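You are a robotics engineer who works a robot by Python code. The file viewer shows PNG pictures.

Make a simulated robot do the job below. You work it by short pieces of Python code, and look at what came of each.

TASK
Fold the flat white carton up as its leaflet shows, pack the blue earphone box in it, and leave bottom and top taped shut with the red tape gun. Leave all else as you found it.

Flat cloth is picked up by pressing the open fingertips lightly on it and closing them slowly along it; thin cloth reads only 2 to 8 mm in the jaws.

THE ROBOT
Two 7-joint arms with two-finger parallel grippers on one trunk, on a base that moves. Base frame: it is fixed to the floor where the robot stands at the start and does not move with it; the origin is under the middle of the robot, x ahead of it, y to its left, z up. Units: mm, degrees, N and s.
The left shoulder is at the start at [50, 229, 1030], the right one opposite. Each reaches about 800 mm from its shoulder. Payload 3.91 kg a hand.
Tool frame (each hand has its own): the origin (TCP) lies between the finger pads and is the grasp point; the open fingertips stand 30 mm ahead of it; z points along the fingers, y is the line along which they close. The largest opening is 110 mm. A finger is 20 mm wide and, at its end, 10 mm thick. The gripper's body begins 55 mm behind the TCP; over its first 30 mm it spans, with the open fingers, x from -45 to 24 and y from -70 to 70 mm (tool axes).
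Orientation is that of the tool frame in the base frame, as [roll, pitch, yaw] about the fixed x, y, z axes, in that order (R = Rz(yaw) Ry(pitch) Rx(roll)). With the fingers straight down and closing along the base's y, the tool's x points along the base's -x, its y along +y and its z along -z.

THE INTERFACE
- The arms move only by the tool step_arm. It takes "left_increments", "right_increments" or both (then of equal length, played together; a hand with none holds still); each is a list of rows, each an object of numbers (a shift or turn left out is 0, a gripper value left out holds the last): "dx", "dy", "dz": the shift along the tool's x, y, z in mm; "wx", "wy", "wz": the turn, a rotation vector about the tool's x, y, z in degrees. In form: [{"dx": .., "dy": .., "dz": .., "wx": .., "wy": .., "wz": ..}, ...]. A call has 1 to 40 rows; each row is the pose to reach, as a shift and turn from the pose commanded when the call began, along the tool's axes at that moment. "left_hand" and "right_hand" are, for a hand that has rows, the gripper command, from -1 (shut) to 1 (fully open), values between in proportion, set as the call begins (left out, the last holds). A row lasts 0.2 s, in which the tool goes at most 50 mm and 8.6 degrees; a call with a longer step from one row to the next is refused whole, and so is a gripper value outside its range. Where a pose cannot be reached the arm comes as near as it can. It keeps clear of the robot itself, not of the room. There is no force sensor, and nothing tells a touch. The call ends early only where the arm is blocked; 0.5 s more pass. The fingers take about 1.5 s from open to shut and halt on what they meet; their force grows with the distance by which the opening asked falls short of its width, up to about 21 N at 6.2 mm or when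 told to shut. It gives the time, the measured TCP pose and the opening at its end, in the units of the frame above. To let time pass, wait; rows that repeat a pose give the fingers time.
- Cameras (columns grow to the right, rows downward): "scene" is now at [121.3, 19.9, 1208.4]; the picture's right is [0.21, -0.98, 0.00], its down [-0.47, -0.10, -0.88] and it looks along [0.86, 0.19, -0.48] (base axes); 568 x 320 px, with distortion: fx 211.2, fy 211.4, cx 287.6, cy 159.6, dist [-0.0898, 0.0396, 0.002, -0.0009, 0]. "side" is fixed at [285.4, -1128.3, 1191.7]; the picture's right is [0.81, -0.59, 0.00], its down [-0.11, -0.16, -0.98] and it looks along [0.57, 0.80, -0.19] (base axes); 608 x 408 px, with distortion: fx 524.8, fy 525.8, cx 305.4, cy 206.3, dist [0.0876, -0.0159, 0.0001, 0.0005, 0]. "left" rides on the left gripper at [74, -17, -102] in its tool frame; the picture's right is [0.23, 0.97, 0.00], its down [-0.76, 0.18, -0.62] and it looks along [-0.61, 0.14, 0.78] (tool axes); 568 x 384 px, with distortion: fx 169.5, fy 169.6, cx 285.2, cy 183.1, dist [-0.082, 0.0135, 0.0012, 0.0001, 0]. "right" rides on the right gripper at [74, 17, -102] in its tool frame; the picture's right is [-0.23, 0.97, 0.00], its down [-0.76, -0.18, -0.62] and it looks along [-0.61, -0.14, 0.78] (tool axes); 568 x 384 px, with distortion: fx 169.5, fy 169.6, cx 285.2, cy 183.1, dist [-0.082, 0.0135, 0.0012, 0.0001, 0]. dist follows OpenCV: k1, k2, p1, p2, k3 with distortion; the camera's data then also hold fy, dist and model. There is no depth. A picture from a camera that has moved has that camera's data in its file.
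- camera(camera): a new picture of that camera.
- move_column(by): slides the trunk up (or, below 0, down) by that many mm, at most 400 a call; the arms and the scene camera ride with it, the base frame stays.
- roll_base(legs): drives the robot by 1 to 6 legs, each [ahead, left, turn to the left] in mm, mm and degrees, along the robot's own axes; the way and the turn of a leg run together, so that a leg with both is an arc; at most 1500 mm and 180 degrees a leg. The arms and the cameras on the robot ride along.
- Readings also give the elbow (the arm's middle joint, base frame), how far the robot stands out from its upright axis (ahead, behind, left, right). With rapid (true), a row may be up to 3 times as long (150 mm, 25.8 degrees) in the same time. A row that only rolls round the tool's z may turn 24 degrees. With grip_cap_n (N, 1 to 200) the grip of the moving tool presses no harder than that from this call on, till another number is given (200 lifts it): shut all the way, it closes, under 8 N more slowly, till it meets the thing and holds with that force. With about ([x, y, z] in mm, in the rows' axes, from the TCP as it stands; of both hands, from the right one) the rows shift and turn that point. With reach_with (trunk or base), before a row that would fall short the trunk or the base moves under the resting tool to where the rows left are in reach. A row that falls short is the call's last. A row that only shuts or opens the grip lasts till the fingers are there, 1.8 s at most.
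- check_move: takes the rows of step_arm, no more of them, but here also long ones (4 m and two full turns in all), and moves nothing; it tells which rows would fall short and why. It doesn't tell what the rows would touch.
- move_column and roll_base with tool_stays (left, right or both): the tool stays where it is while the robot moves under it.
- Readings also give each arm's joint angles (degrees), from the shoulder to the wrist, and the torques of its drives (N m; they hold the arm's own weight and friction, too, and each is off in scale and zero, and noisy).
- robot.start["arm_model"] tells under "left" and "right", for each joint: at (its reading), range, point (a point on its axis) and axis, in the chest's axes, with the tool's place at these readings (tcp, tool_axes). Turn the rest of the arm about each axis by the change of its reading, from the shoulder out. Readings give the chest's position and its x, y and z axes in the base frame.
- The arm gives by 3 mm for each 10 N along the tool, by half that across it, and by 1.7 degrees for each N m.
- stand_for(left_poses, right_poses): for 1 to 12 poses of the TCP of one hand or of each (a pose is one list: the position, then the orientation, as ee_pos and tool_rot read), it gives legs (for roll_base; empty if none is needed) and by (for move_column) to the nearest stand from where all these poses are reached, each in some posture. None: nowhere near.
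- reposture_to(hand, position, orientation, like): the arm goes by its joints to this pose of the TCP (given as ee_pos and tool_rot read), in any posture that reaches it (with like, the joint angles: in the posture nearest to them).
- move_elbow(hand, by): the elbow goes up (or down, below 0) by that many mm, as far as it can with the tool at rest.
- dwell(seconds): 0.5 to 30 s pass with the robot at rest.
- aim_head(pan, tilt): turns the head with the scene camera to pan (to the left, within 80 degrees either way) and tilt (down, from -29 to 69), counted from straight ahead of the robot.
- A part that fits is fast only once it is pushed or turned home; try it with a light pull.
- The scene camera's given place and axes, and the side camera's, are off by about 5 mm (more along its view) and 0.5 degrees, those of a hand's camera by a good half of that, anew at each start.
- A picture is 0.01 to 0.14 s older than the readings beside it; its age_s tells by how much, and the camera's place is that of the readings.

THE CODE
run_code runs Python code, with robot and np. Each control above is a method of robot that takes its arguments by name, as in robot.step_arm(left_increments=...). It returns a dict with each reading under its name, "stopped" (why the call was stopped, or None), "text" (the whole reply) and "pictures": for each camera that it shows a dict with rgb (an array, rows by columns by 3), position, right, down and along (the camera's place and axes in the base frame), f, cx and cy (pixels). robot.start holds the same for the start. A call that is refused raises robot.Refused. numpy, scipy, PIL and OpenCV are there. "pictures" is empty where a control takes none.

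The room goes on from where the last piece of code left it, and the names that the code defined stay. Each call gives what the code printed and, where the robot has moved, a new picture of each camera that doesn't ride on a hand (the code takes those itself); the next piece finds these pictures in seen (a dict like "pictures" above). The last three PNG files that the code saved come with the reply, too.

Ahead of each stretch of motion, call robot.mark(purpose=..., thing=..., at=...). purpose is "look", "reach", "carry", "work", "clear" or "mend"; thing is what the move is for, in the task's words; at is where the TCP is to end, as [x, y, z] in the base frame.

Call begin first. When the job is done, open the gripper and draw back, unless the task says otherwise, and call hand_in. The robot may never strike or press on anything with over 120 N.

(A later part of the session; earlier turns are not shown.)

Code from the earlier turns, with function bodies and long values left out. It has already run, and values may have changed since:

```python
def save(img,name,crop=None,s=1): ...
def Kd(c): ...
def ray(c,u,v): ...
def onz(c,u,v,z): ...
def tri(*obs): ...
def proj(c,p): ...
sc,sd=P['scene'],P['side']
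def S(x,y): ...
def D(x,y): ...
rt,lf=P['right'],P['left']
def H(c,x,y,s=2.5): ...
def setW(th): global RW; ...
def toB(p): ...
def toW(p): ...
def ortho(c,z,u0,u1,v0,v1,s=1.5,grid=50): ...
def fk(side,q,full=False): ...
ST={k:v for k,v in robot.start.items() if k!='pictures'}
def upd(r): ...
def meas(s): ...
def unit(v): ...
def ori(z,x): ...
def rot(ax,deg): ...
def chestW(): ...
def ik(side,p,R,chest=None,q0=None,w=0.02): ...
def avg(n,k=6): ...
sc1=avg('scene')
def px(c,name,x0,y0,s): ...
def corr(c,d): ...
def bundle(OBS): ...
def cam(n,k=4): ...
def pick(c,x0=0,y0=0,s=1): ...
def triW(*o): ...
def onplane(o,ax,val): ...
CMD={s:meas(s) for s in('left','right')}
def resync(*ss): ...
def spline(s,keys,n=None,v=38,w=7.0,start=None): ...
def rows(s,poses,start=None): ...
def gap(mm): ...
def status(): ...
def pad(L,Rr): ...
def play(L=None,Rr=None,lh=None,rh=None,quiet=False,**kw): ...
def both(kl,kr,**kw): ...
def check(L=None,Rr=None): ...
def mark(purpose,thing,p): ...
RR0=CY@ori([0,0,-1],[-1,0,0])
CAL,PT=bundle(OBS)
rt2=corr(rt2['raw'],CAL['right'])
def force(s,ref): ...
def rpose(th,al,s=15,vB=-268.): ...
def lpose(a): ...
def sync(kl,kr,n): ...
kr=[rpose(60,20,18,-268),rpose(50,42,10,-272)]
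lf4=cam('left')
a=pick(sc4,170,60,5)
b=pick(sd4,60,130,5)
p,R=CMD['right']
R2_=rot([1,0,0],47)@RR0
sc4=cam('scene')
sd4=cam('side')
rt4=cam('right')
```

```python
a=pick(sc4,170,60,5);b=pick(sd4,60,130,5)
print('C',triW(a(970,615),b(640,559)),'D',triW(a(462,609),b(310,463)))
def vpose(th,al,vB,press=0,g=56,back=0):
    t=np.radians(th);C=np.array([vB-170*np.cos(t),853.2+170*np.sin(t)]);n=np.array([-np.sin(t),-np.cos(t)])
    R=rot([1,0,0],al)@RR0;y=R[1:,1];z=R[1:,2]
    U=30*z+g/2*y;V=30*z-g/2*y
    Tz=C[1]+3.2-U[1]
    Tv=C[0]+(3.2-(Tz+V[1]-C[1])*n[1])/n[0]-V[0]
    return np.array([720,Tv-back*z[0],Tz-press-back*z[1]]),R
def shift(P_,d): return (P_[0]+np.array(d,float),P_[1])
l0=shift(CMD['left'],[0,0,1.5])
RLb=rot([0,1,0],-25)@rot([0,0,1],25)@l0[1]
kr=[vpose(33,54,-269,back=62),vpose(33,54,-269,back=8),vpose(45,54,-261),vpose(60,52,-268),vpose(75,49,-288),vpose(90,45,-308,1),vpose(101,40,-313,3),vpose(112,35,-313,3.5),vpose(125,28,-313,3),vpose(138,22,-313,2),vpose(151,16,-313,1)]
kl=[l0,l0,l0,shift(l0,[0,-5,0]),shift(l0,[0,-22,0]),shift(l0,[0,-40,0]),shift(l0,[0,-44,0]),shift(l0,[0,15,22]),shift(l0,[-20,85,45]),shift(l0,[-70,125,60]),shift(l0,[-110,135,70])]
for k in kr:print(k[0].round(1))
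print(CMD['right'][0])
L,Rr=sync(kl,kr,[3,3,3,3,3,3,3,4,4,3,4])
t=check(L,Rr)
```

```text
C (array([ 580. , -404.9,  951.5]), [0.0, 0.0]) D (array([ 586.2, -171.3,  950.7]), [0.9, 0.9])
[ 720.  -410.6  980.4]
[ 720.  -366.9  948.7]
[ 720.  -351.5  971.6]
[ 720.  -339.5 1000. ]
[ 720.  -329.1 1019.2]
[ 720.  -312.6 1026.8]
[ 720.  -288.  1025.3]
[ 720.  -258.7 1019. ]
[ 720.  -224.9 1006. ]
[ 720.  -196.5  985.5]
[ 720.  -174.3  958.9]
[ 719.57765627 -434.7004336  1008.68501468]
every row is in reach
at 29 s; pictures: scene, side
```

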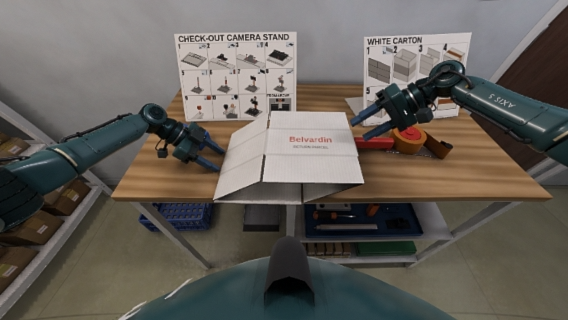

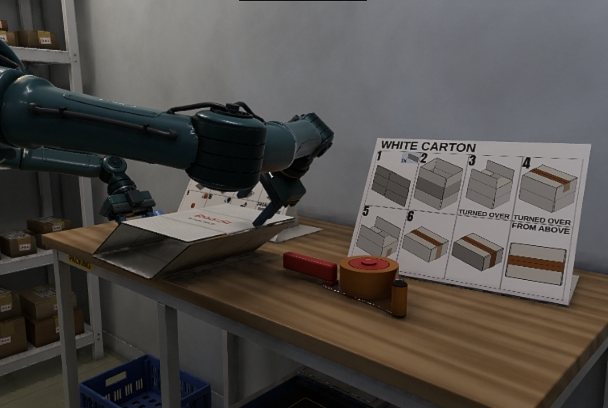

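```python
kr[0]=(np.array([720,-434,976.]),kr[0][1]);kr[1]=vpose(37,54,-269,back=25)
L,Rr=sync(kl,kr,[3,3,3,3,3,3,3,4,4,3,4])
mark('work','flat white carton',kr[-1][0])
play(L[:21],Rr[:21])
sc4=cam('scene');sd4=cam('side')
save(sd4['rgb'],'a.png',(60,130,300,290),5)
```

```text
left tcp [730.5 -46.2 879.8] off [-2.2  0.5  1.2] rot off [-0.1  0.4 -0. ] gap 59.8 q [62, 41, -75, 67, 113, -65, -79] elb [ 462.  187. 1088.]
right tcp [ 718.7 -287.1 1026.7] off [-1.3  1.   1.4] rot off [-0.1 -0.2  0. ] gap 57.6 q [81, 34, -82, 83, -69, 64, -138] elb [ 503. -617. 1162.]
at 34 s; pictures: scene, side, a.png
```

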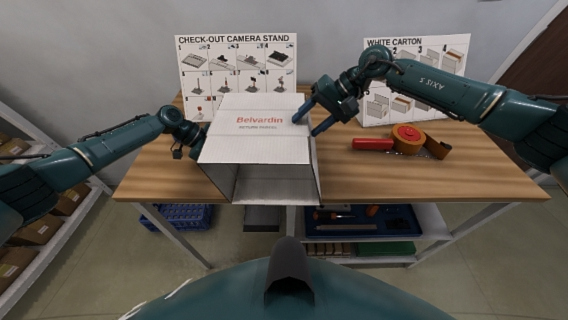

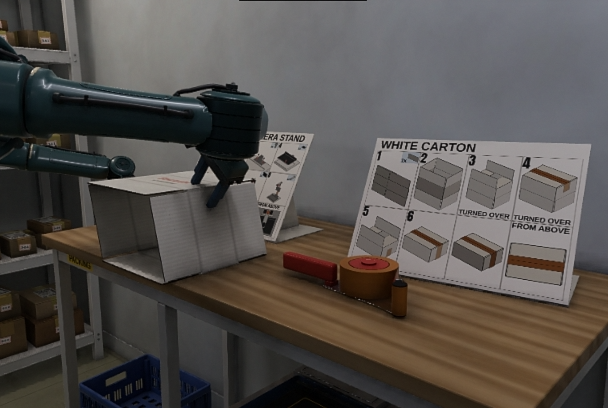

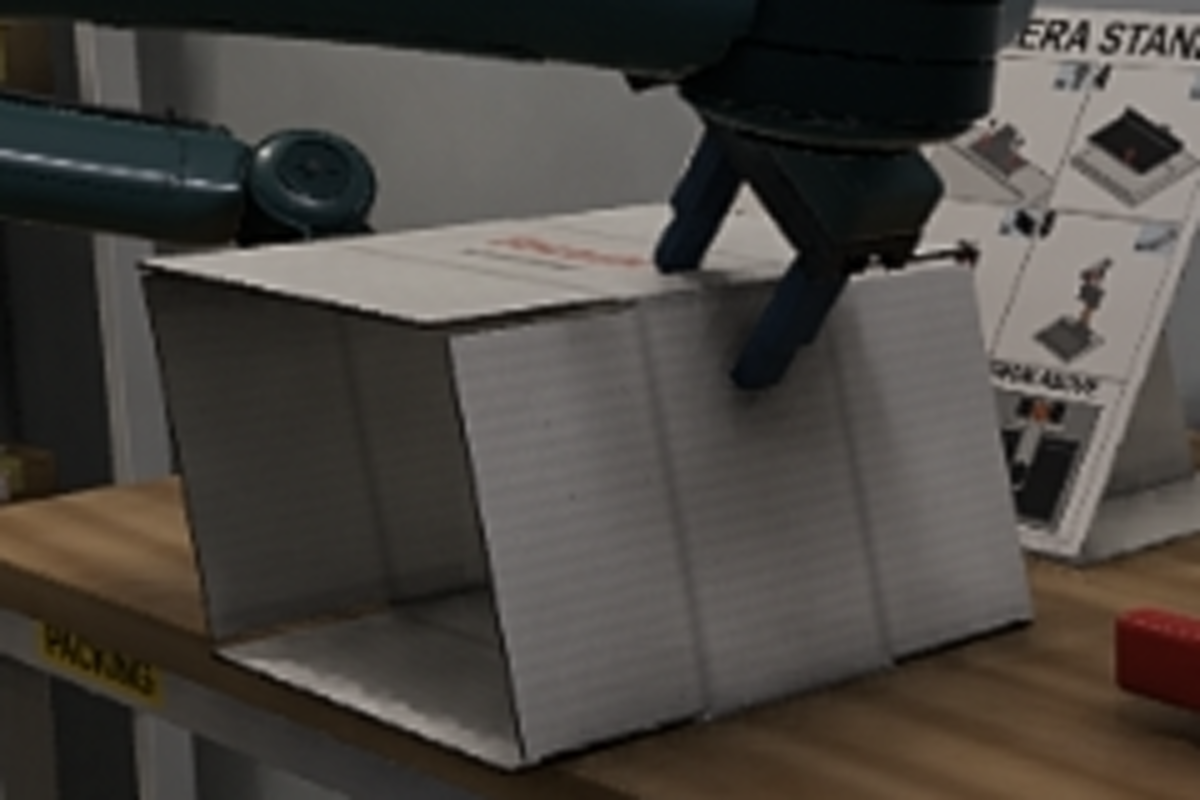

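```python
play(L[21:]+[L[-1]]*4,Rr[21:]+[Rr[-1]]*4)
sc4=cam('scene');sd4=cam('side')
save(sd4['rgb'],'a.png',(30,150,290,300),5)
save(sc4['rgb'],'b.png',(140,80,380,225),5)
```

```text
STOPPED stopped in row 16 (right hand): the arm was blocked; the commanded pose is now the measured one
left tcp [623.  135.1 949.3] off [0. 0. 0.] rot off [0. 0. 0.] gap 59.8 q [57, 74, -68, 86, 124, -75, -90] elb [ 332.  292. 1152.]
right tcp [ 725.6 -178.4  996. ] off [0. 0. 0.] rot off [0. 0. 0.] gap 56.5 q [88, 10, -92, 67, -80, 69, -124] elb [ 549. -486. 1194.]
Traceback (most recent call last):
  File "code23", line 2, in <module>
    play(L[21:]+[L[-1]]*4,Rr[21:]+[Rr[-1]]*4)
    ~~~~^^^^^^^^^^^^^^^^^^^^^^^^^^^^^^^^^^^^^
  File "code9", line 55, in play
    print('STOPPED',r['stopped']);resync(*[s for s,x in(('left',L),('right',Rr)) if x]);status();raise RuntimeError('stopped')
                                                                                                 ^^^^^^^^^^^^^^^^^^^^^^^^^^^^^
RuntimeError: stopped
at 38 s; pictures: scene, side
```

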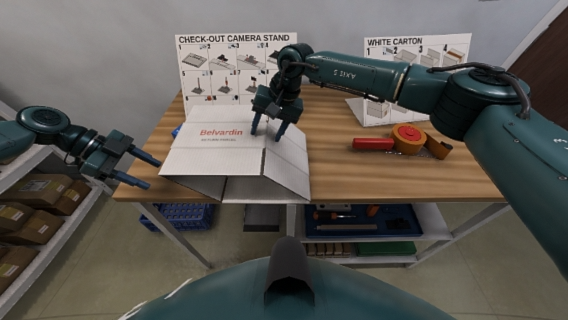

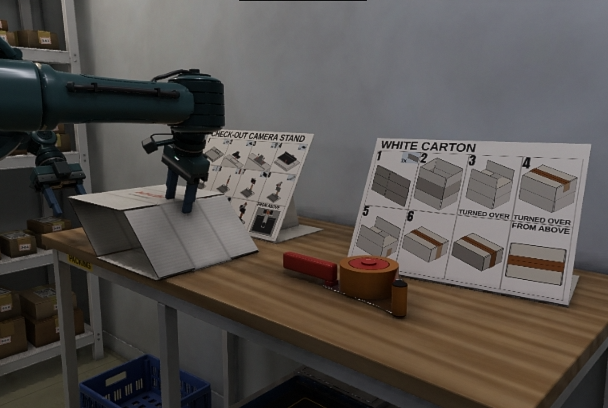

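```python
print(ST['text'])
sc4=cam('scene');sd4=cam('side');lf4=cam('left')
save(sd4['rgb'],'a.png',(30,150,290,300),5)
save(sc4['rgb'],'b.png',(140,80,380,225),5)
save(lf4['rgb'],'c.png',None,2.5)
```

```text
clock: 37.6
left_ee_pos: [580.4, 263.7, 949.3]
left_tool_rot: [179.1, 40.8, 100.9]
left_finger_gap: 59.8
left_joint angles: [57.1, 74.0, -68.3, 85.6, 123.8, -75.0, -89.9]
left_joint torques: [8.44, 4.89, 6.09, 1.97, 0.7, 0.02, 0.08]
left_elbow: [262.8, 355.5, 1151.5]
right_ee_pos: [746.9, -21.0, 996.0]
right_tool_rot: [159.2, 0.5, -168.8]
right_finger_gap: 56.5
right_joint angles: [88.1, 9.5, -92.5, 67.3, -79.5, 68.8, -123.5]
right_joint torques: [12.12, -0.59, 4.55, 0.06, 0.25, 0.61, 0.04]
right_elbow: [638.9, -358.8, 1193.7]
left joints allow a turn about the tool's z of: [80.0, -260.0]
right joints allow a turn about the tool's z of: [320.0, -50.0]
trunk travel left (down, up): [-422.0, 81.0]
robot x, y, heading: [232.1, -181.1, 12.2]
stands out: [582.0, 295.0, 579.0, 323.0]
chest position: [233.2, -183.3, 1199.9]
chest axes: [[0.9778, 0.2098, 0.0009], [-0.2098, 0.9778, 0.0002], [-0.0008, -0.0003, 1.0]]
head pan, tilt: [0.1, 48.1]
stopped in row 16 (right hand): the arm was blocked; the commanded pose is now the measured one
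at 38 s; pictures: a.png, b.png, c.png
```

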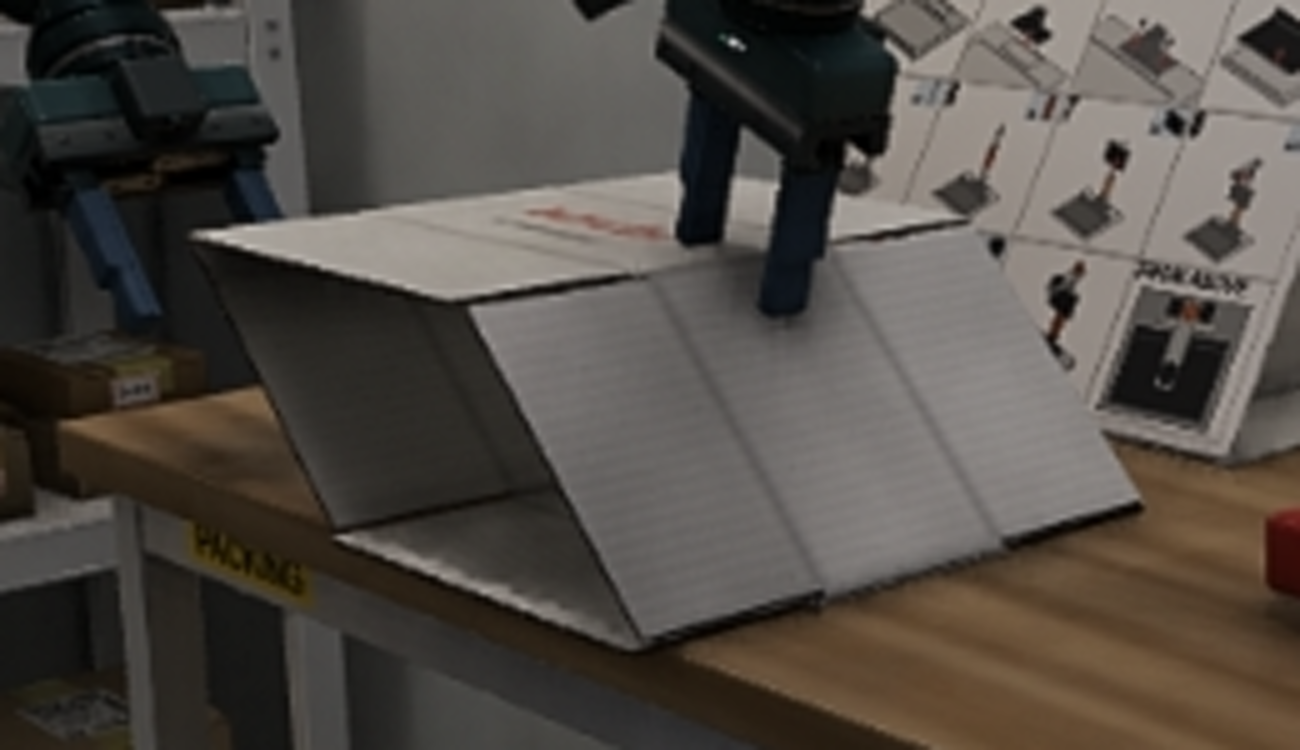

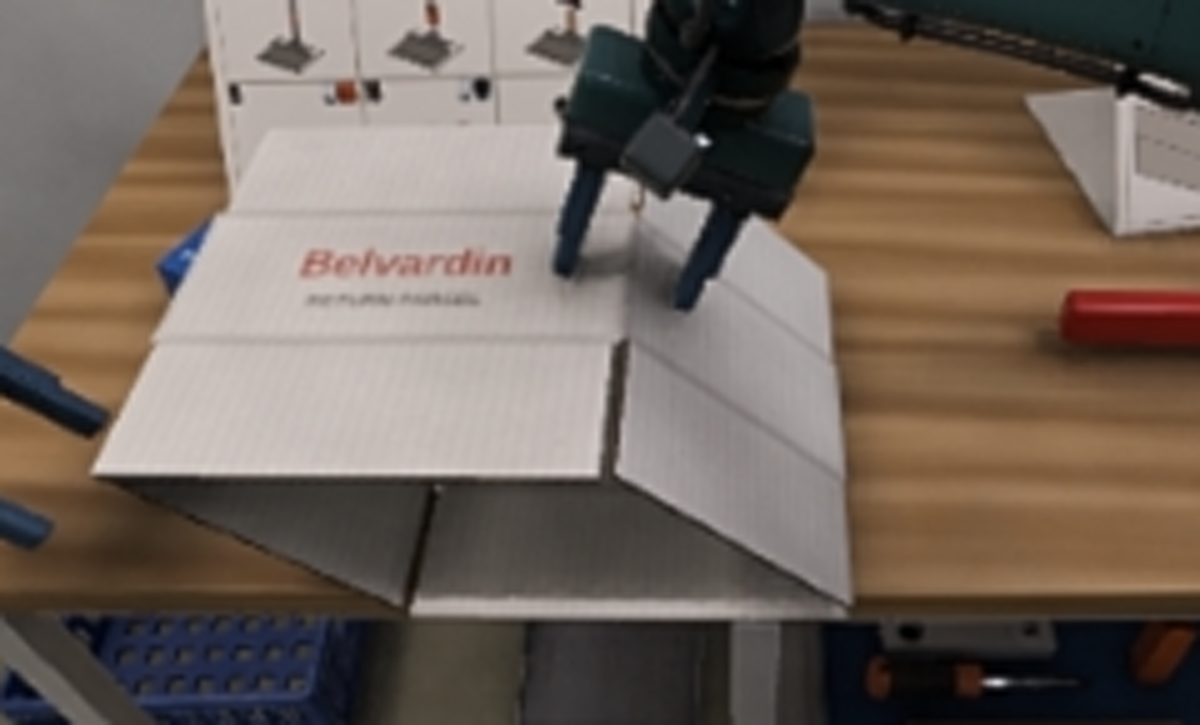

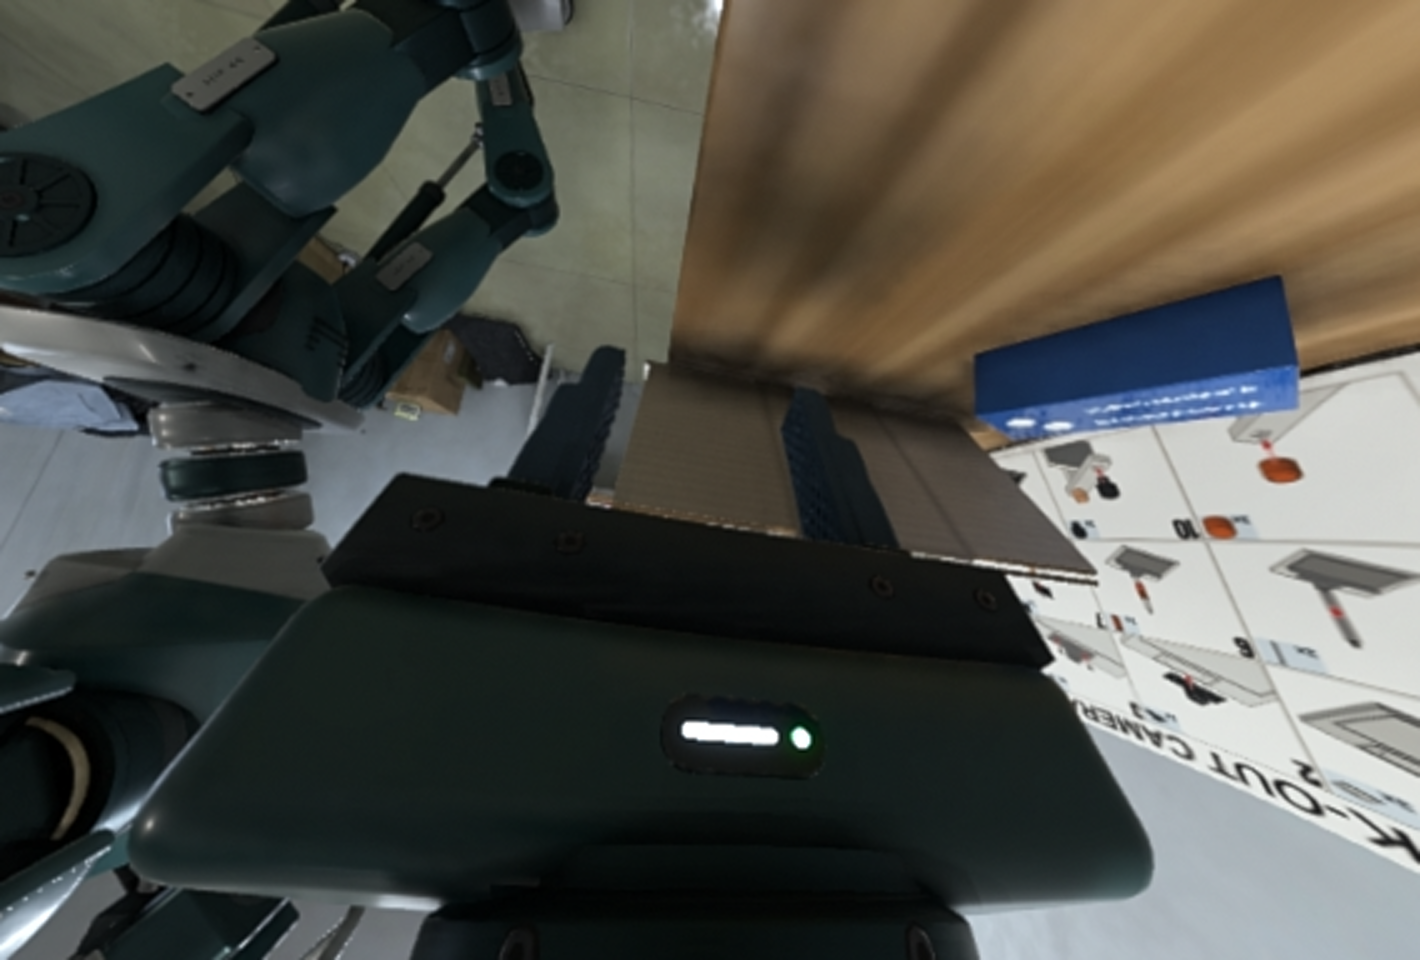

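```python
a=pick(sc4,140,80,5);b=pick(sd4,30,150,5)
print('C',triW(a(605,477),b(456,301)),'D',triW(a(94,474),b(192,234)),'B',triW(a(850,615),b(637,651)),'A',triW(a(411,612),b(334,541)))
kr=[vpose(120,28,-294,-1),vpose(105,34,-294,-3),vpose(90,38,-294,-4),vpose(75,38,-294,-5,back=8),vpose(66,30,-294,-25,back=25)]
mark('clear','flat white carton',kr[-1][0])
play(None,spline('right',kr,n=14))
sc4=cam('scene');sd4=cam('side')
save(sd4['rgb'],'a.png',(60,130,300,290),5)
save(sc4['rgb'],'b.png',(170,60,390,215),5)
```

```text
C (array([ 587.3, -169.7,  976.4]), [0.8, 0.8]) D (array([588.6,  64.9, 977.5]), [1.2, 1.2]) B (array([ 587.9, -288.1,  852.6]), [0.0, 0.0]) A (array([588.4, -51.9, 852.6]), [1.1, 1.1])
left tcp [623.4 133.4 948.3] off [ 0.3 -1.7 -1. ] rot off [ 0.1  0.1 -0.1] gap 59.8 q [57, 74, -68, 86, 124, -75, -90] elb [ 332.  292. 1151.]
right tcp [ 720.6 -357.2 1067.9] off [ 0.6  1.6 -2.4] rot off [-1.   0.2 -0.1] gap 56.2 q [90, 40, -84, 83, -69, 76, -137] elb [ 491. -639. 1199.]
at 41 s; pictures: scene, side, a.png, b.png
```

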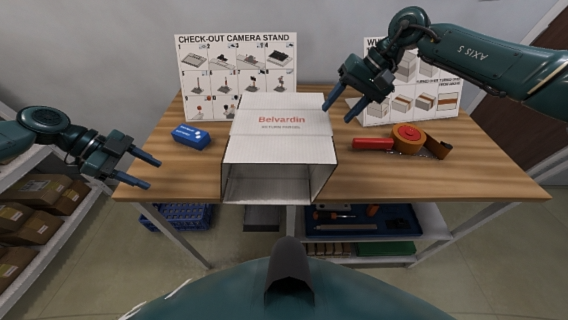

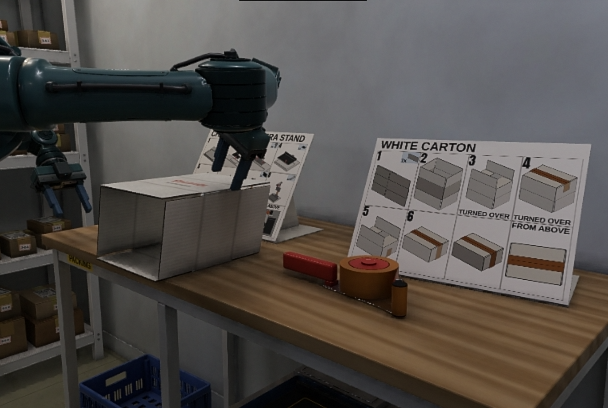

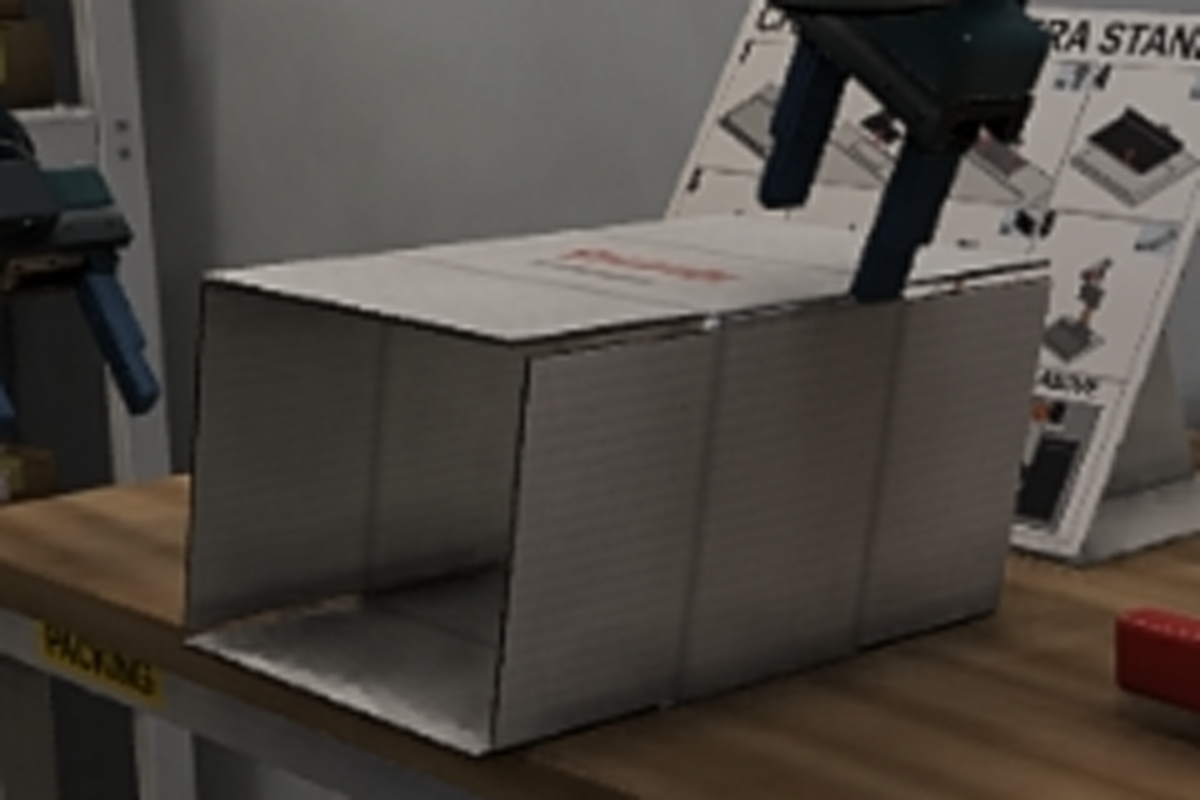

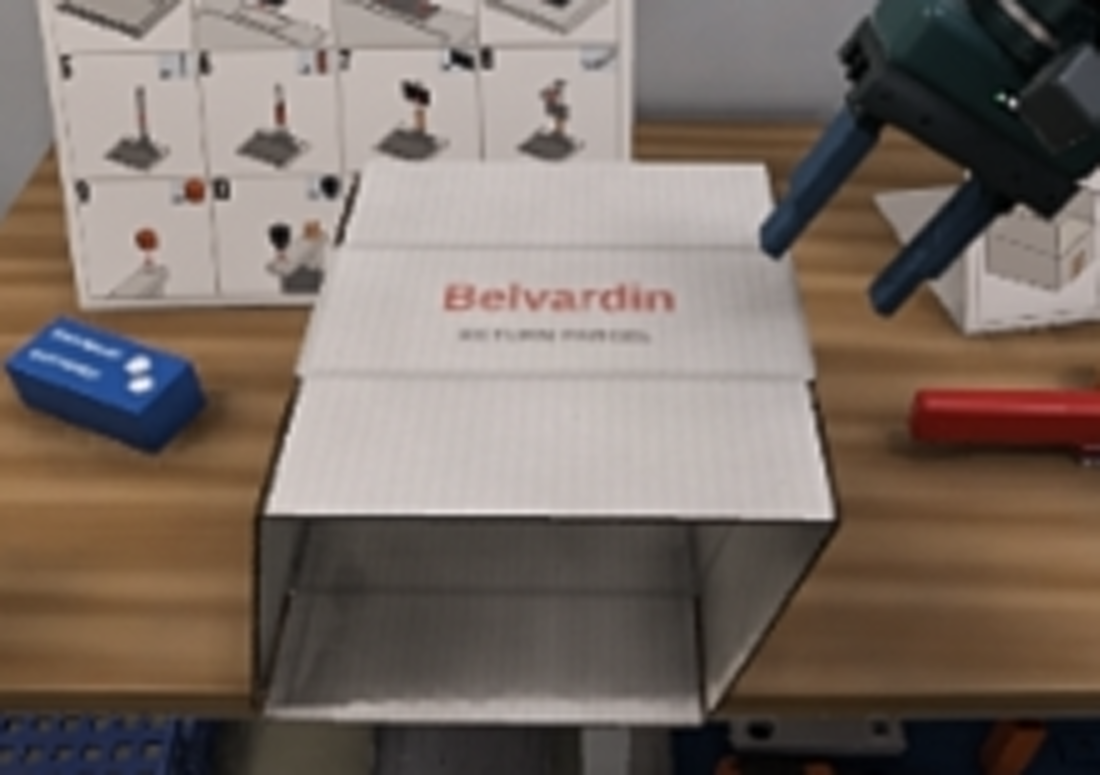

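```python
a=pick(sc4,170,60,5);b=pick(sd4,60,130,5)
print('C',triW(a(833,519),b(514,342)),'D',triW(a(268,516),b(205,276)),'B',triW(a(702,721),b(484,753)),'A',triW(a(265,719),b(187,643)))
print('BC top',triW(a(839,523),b(529,359)),'BC bot',triW(a(709,710),b(493,746)),'AD top',triW(a(259,520),b(206,284)),'AD bot',triW(a(255,705),b(187,634)))
rt4=cam('right');save(rt4['rgb'],'a.png',None,2.5)
save(sd4['rgb'],'b.png',(330,245,420,325),12)
save(rt2['rgb'],'c.png',(60,195,240,275),8)
```

```text
C (array([ 582.5, -329.7, 1020.3]), [0.6, 0.6]) D (array([ 585.4,  -97.4, 1020.9]), [1.5, 1.5]) B (array([ 584.9, -289.4,  852.3]), [0.8, 0.8]) A (array([586. , -55.9, 852. ]), [0.6, 0.6])
BC top (array([ 585.6, -333.9, 1013.9]), [0.6, 0.6]) BC bot (array([ 588.2, -292.7,  855.8]), [0.4, 0.4]) AD top (array([ 587.7,  -92.3, 1016.4]), [2.0, 2.0]) AD bot (array([591.2, -49.4, 854.7]), [1.1, 1.1])
at 41 s; pictures: a.png, b.png, c.png
```

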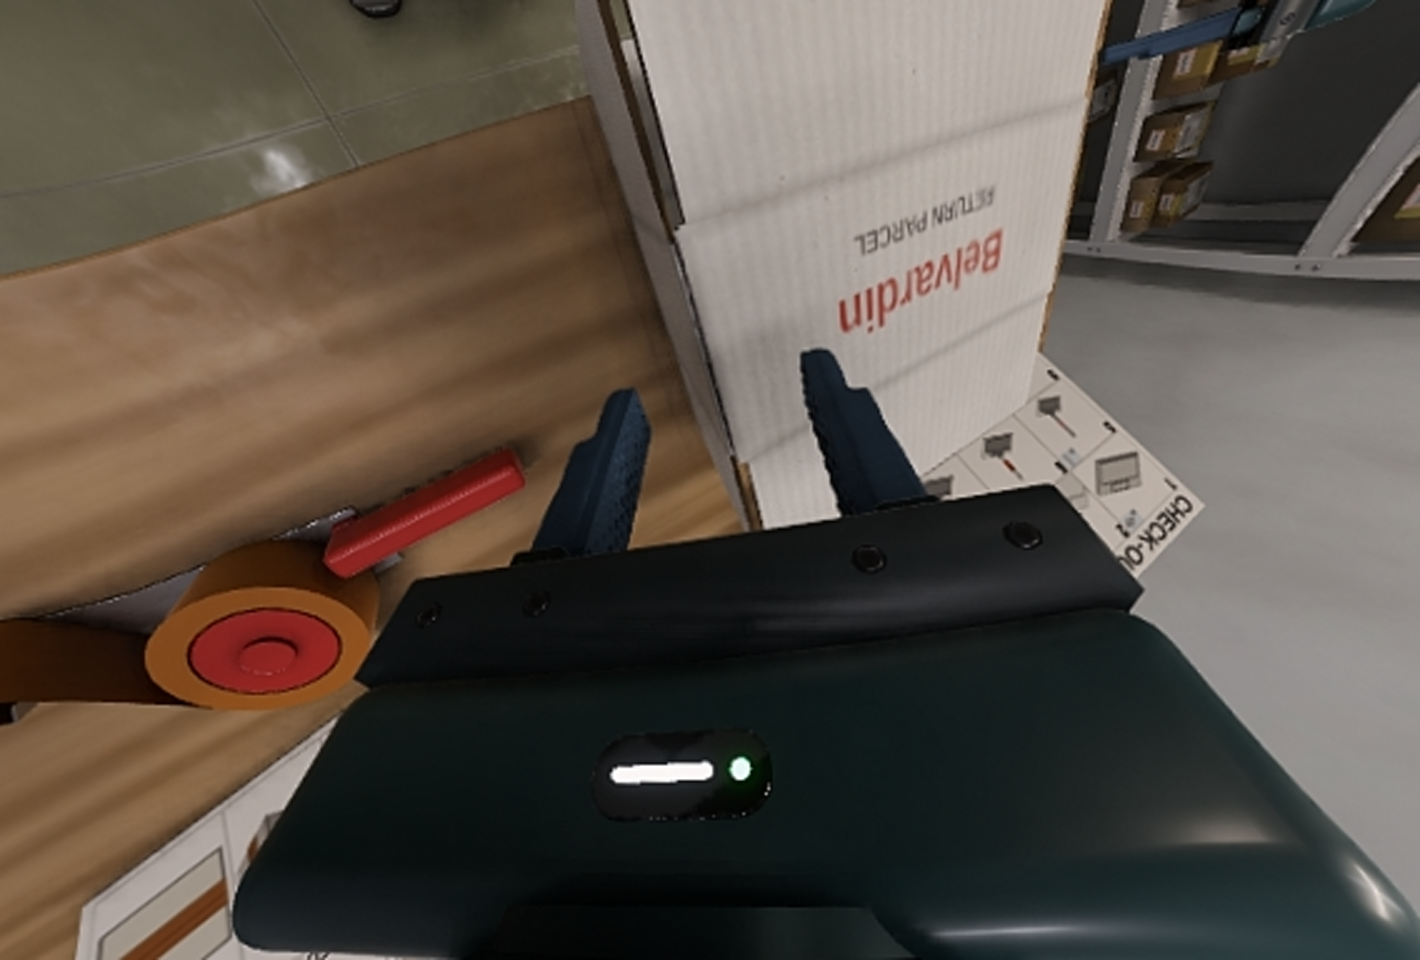

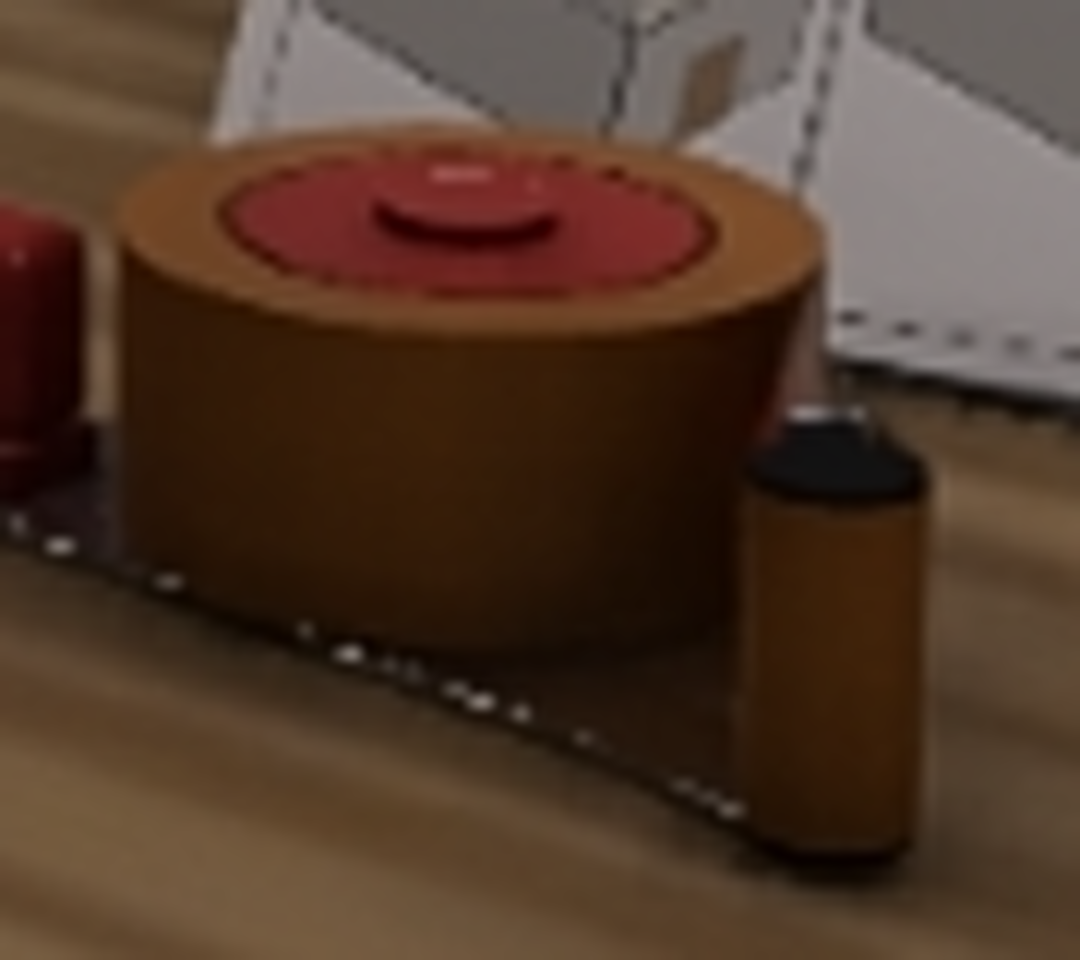

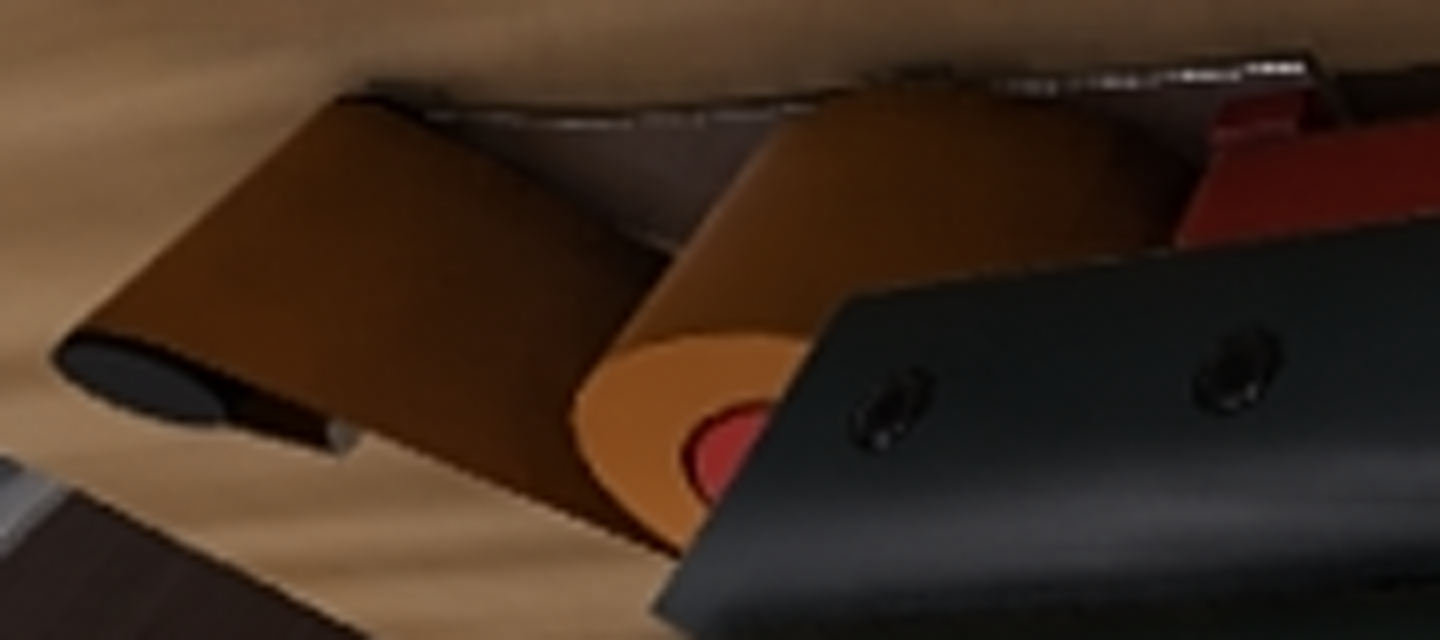

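```python
g1=pick(corr(sc1,CAL['scene']),340,110,12);g2=pick(sd4,330,245,12);g3=pick(rt2,60,195,8);g4=pick(rt4,0,0,2.5);g5=pick(corr(sd,CAL['side']),265,235,8)
print('roller top',triW(g1(1298,437),g2(838,470),g3(140,385)))
print('blade top',triW(g1(1217,372),g2(826,413),g3(342,440)))
print('knob top',triW(g1(838,252),g2(466,197),g4(268,656)))
ims=[ortho(c,z,700,900,-790,-420,2.0,25) for c,z in((corr(sc1,CAL['scene']),904),(rt2,904),(rt4,904),(sd4,904))]
save(np.vstack([np.hstack(ims[:2]),np.hstack(ims[2:])]),'a.png')
ims=[ortho(c,z,700,900,-790,-420,2.0,25) for c,z in((rt4,894),(rt4,852),(corr(sc1,CAL['scene']),852),(rt2,852))]
save(np.vstack([np.hstack(ims[:2]),np.hstack(ims[2:])]),'b.png')
```

```text
roller top (array([ 753.8, -734.1,  902.7]), [1.7, 0.6, 1.7])
blade top (array([ 775.8, -720.1,  902.4]), [1.3, 1.1, 0.5])
knob top (array([ 817. , -630.3,  906.5]), [1.8, 1.2, 0.9])
at 41 s; pictures: a.png, b.png
```

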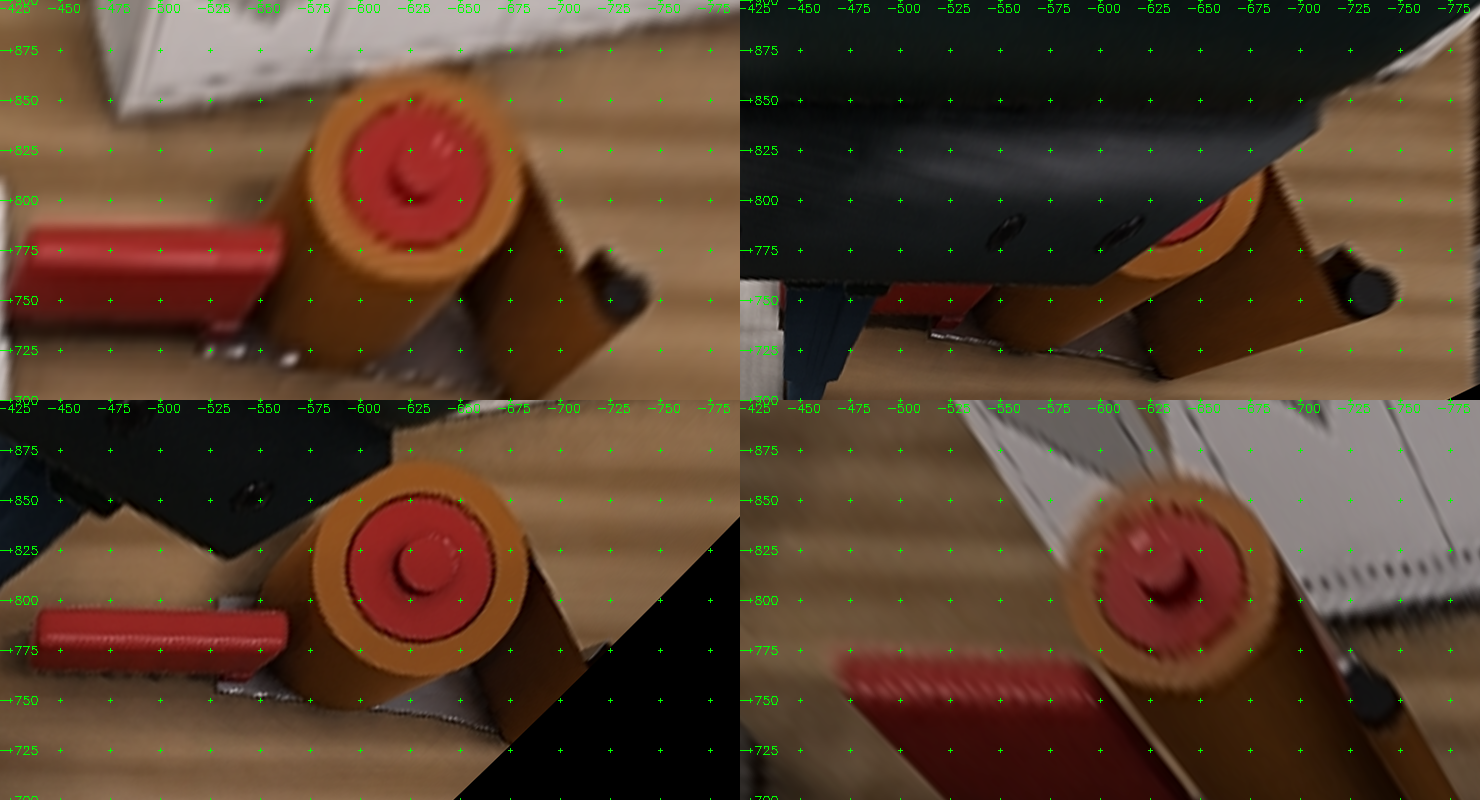

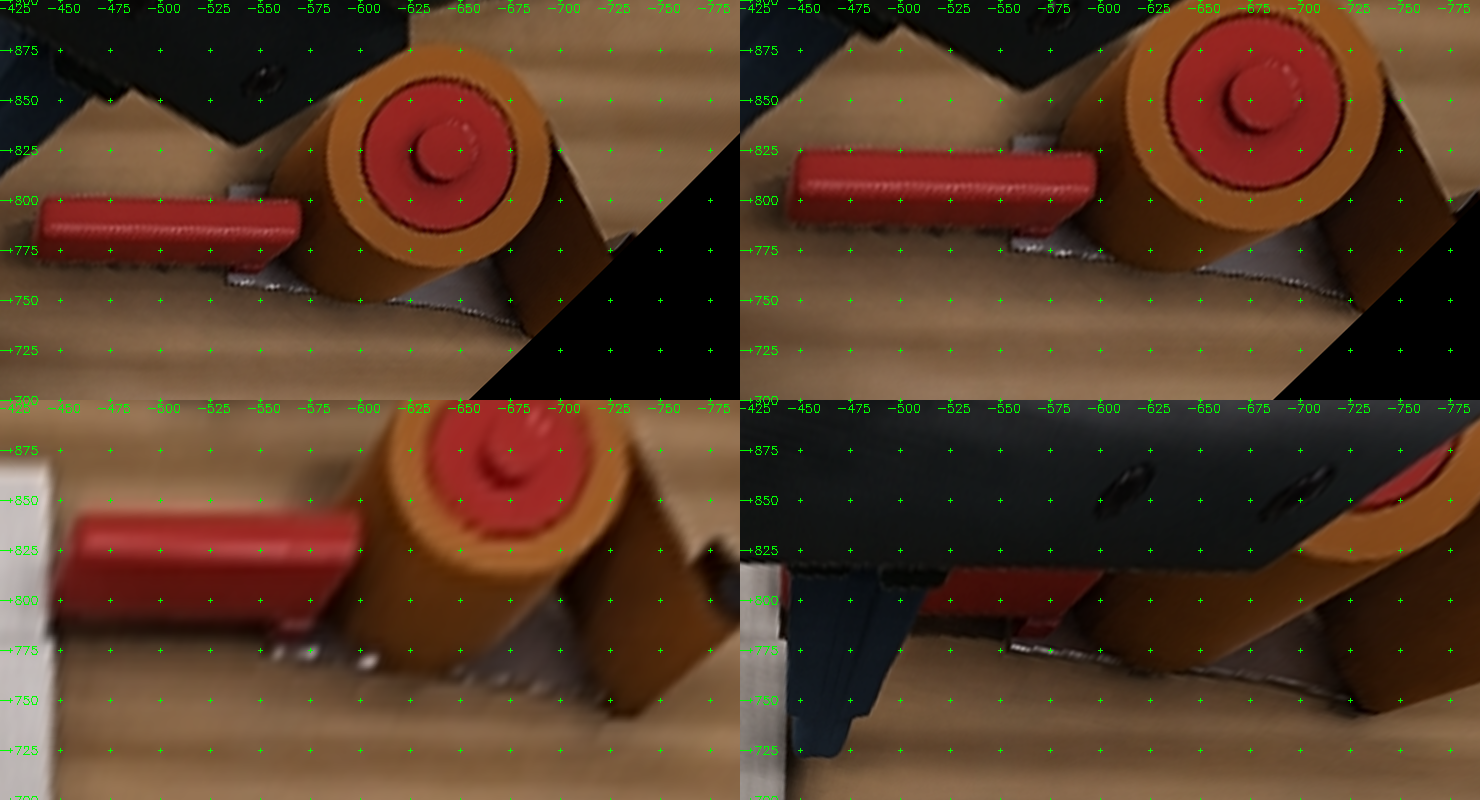

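```python
print('wheel',onz(rt,615/2.5,57/2.5,60),onz(rt,685/2.5,45/2.5,60))
c=lf4
for xy in[(518,170),(490,90),(340,390),(180,430),(360,425)]: print(toW(ray(c,xy[0]/2.5,xy[1]/2.5)[1]).round(2))
th=75.3
dfl=np.array([0,-np.cos(np.radians(th)),np.sin(np.radians(th))])
RG=ori([1,0,0],-dfl)
gl=np.array([626,-71.5,936.]);gr=np.array([624,-314,935.])
pre=np.array([-85,0,0.])
kl=[([560,75,965],rot([0,0,1],-50)@rot([0,1,0],35)@RG),(gl+pre+[0,15,0],rot([0,0,1],-8)@RG),(gl+pre+[12,0,0],RG)]
kr=[([640,-410,1060],rot([0,1,0],62)@RG),([555,-375,985],rot([0,1,0],25)@RG),(gr+pre+[0,-8,3],RG),(gr+pre+[12,0,0],RG)]
L,Rr=both(kl,kr);print(len(L))
t=check(L,Rr)
def trace(s,poses,chest=None,q0=None,step=3):
    q=q0
    for i in list(range(0,len(poses),step))+[len(poses)-1]:
        q,ep,er,el=ik(s,*poses[i],chest=chest,q0=q,w=0.01);print(s,i,poses[i][0].round(0),q,ep,er,el)
    return q
ql=trace('left',L);qr=trace('right',Rr)
```

```text
wheel [ 152.95348823 -239.75148238   60.        ] [ 167.87791281 -102.91718315   60.        ]
[-0.35 -0.7  -0.62]
[-0.39 -0.6  -0.69]
[-0.59 -0.79 -0.17]
[-0.73 -0.68 -0.04]
[-0.56 -0.82 -0.11]
19
right hand would fall short: row 11, 12, 13, 14, 15, 16, 17, 18, 19 (row 11: joint 4 at its end (1 is at the shoulder); short by 9.0 mm and 2.0 degrees; another posture of the arm reaches the last pose; with reach_with the robot looks for a place from which the rows are in reach)
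left 0 [619. 132. 951.] [ 48.  75. -58.  88. 122. -74. -88.] 0.0 0.0 [ 319.  297. 1144.]
left 3 [583. 107. 961.] [ 38.  90. -59. 109. 132. -46. -86.] 0.0 0.0 [ 259.  312. 1194.]
left 6 [560.  76. 965.] [ 56.  98. -86. 124. 135. -19. -85.] 0.0 0.0 [ 222.  312. 1215.]
left 9 [551.  38. 959.] [ 49.  96. -93. 134. 116.  13. -68.] 0.0 0.0 [ 232.  313. 1206.]
left 12 [544.  -6. 946.] [ 29.  82. -86. 138. 119.  45. -82.] 0.0 0.0 [ 273.  306. 1144.]
left 15 [541. -47. 937.] [ 12.  62. -76. 133. 111.  65. -91.] 0.0 0.0 [ 279.  266. 1041.]
left 18 [553. -72. 936.] [   1.   45.  -63.  129.  108.   70. -102.] 0.0 0.0 [253. 207. 967.]
left 18 [553. -72. 936.] [  -4.   42.  -57.  129.  107.   65. -104.] 0.0 0.0 [232. 198. 960.]
right 0 [ 716. -364. 1070.] [  88.   41.  -80.   86.  -73.   77. -135.] 0.0 0.0 [ 484. -647. 1195.]
right 3 [ 683. -396. 1068.] [  93.   51.  -85.  106.  -89.   74. -117.] 0.0 0.0 [ 450. -683. 1211.]
right 6 [ 646. -410. 1061.] [  97.   53.  -92.  123. -108.   80.  -95.] 0.0 0.0 [ 439. -692. 1224.]
right 9 [ 601. -402. 1037.] [  92.   55.  -98.  141. -138.   84.  -74.] 0.0 0.0 [ 432. -699. 1205.]
right 12 [ 560. -380.  993.] [ 108.   16. -145.  141. -162.   97.  -20.] 28.4 3.8 [ 529. -531. 1280.]
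right 15 [ 543. -349.  956.] [ 102.    4. -145.  139. -162.  109.  -11.] 23.3 10.6 [ 545. -466. 1248.]
right 18 [ 551. -314.  935.] [  98.   -4. -145.  129. -162.  109.  -11.] 35.3 16.7 [ 547. -426. 1229.]
right 18 [ 551. -314.  935.] [  98.   -4. -145.  129. -162.  109.  -11.] 35.3 16.7 [ 547. -426. 1229.]
at 41 s; pictures: scene, side
```

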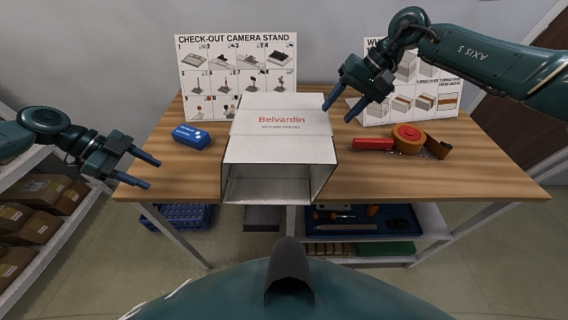

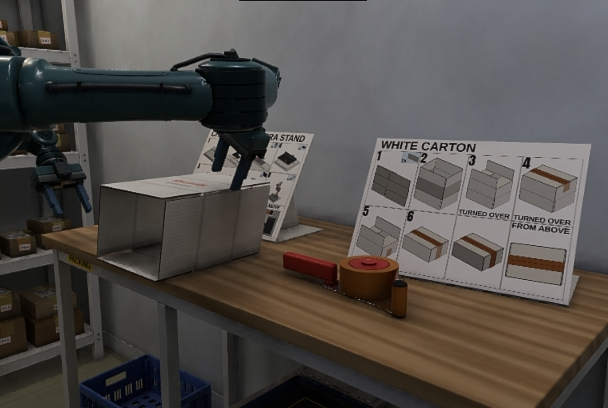

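```python
RLc=ori([0,-1,0],[0,0,1]);RRc=ori([0,1,0],[0,0,1])
def clamp(c,half,pitch=0,yaw=0):
    M=rot([0,0,1],yaw)@rot([0,1,0],pitch);c=np.array(c,float)
    return (c+M@[0,half+30,0],M@RLc),(c+M@[0,-half-30,0],M@RRc)
c0=[720.5,-196,960]
pl,pr=clamp(c0,143)
RLm=ori([0,-.9,-.45],[-1,0,0])
kl=[([660,90,985],RLm),(pl[0]+[-5,25,6],rot([0,1,0],-20)@RLc),pl]
kr=[([720,-385,1030],ori([0,.8,-.6],[-.7,.4,.55])),(pr[0]+[0,-8,15],rot([1,0,0],-10)@rot([0,1,0],-10)@RRc),pr]
L,Rr=both(kl,kr);print(len(L))
t=check(L,Rr)
ql=trace('left',L,step=6);qr=trace('right',Rr,step=6)
ks=[clamp(c0,119),clamp([725,-200,1010],119,10),clamp([735,-205,1035],119,45),clamp([745,-210,1015],119,82),clamp([748,-212,990],119,90)]
t=check(L+[k[0] for k in ks],Rr+[k[1] for k in ks])
trace('left',[k[0] for k in ks],q0=ql,step=1);trace('right',[k[1] for k in ks],q0=qr,step=1)
```

```text
32
left hand would fall short: row 32 (row 32: joint 7 at its end (1 is at the shoulder); short by 3.0 mm and 81.0 degrees; another posture of the arm reaches the last pose; with reach_with the robot looks for a place from which the rows are in reach)
left 0 [623. 135. 951.] [ 50.  73. -58.  85. 121. -78. -87.] 0.0 0.0 [ 329.  293. 1139.]
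left 6 [634. 124. 972.] [ 48.  67. -51.  78. 125. -88. -52.] 0.0 0.0 [ 350.  281. 1118.]
left 12 [651. 102. 984.] [ 42.  61. -39.  74. 127. -90. -16.] 0.0 0.0 [ 360.  266. 1089.]
left 18 [673.  73. 983.] [ 39.  50. -30.  67. 126. -94.  19.] 0.0 0.0 [ 384.  233. 1050.]
left 24 [705.  26. 972.] [ 40.  35. -22.  54. 124. -98.  51.] 0.0 0.0 [ 418.  175. 1014.]
left 30 [720. -20. 961.] [ 37.  27. -16.  54. 121. -94.  86.] 0.0 0.0 [423. 138. 989.]
left 31 [721. -23. 960.] [ 37.  26. -15.  54. 120. -94.  88.] 0.0 0.0 [423. 135. 988.]
right 0 [ 720. -360. 1070.] [  87.   40.  -79.   83.  -71.   78. -136.] 0.0 0.0 [ 488. -641. 1190.]
right 6 [ 720. -376. 1054.] [  80.   44.  -74.   81.  -64.   76. -127.] 0.0 0.0 [ 473. -656. 1164.]
right 12 [ 720. -385. 1035.] [  72.   46.  -69.   80.  -58.   71. -116.] 0.0 0.0 [ 456. -668. 1135.]
right 18 [ 720. -384. 1012.] [  63.   45.  -65.   75.  -49.   70. -111.] 0.0 0.0 [ 448. -664. 1104.]
right 24 [ 720. -379.  984.] [  55.   42.  -60.   69.  -39.   70. -106.] 0.0 0.0 [ 440. -653. 1069.]
right 30 [ 720. -370.  961.] [  48.   37.  -58.   61.  -28.   73. -103.] 0.0 0.0 [ 437. -630. 1036.]
right 31 [ 720. -369.  960.] [  48.   37.  -57.   60.  -27.   73. -103.] 0.0 0.0 [ 437. -628. 1034.]
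left hand would fall short: row 32, 33, 34, 35, 36, 37 (row 32: joint 7 at its end (1 is at the shoulder); short by 3.0 mm and 81.0 degrees; another posture of the arm reaches the last pose; with reach_with the robot looks for a place from which the rows are in reach)
left 0 [720. -47. 960.] [ 36.  25. -15.  57. 119. -91.  89.] 0.0 0.0 [421. 126. 981.]
left 1 [ 725.  -51. 1010.] [ 37.  27. -16.  64. 121. -89. 107.] 0.0 0.0 [425. 136. 990.]
left 2 [ 735.  -56. 1035.] [ 41.  29. -21.  64. 125. -86. 144.] 0.0 0.0 [ 436.  144. 1006.]
left 3 [ 745.  -61. 1015.] [ 47.  33. -39.  58. 139. -81. 171.] 0.0 0.0 [ 447.  161. 1031.]
left 4 [748. -63. 990.] [ 51.  34. -50.  53. 147. -80. 172.] 0.0 0.0 [ 454.  162. 1042.]
left 4 [748. -63. 990.] [ 51.  34. -50.  53. 147. -80. 172.] 0.0 0.0 [ 454.  162. 1042.]
right 0 [ 720. -345.  960.] [  48.   35.  -58.   62.  -28.   70. -102.] 0.0 0.0 [ 441. -620. 1031.]
right 1 [ 725. -349. 1010.] [ 52.  39. -59.  68. -26.  68. -87.] 0.0 0.0 [ 444. -637. 1053.]
right 2 [ 735. -354. 1035.] [ 59.  40. -66.  67. -20.  67. -52.] 0.0 0.0 [ 454. -643. 1078.]
right 3 [ 745. -359. 1015.] [ 62.  38. -73.  60. -14.  70. -21.] 0.0 0.0 [ 465. -634. 1084.]
right 4 [ 748. -361.  990.] [ 60.  36. -74.  55. -14.  73. -16.] 0.0 0.0 [ 469. -623. 1074.]
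right 4 [ 748. -361.  990.] [ 60.  36. -74.  55. -14.  73. -16.] 0.0 0.0 [ 469. -623. 1074.]
at 41 s; pictures: scene, side
```

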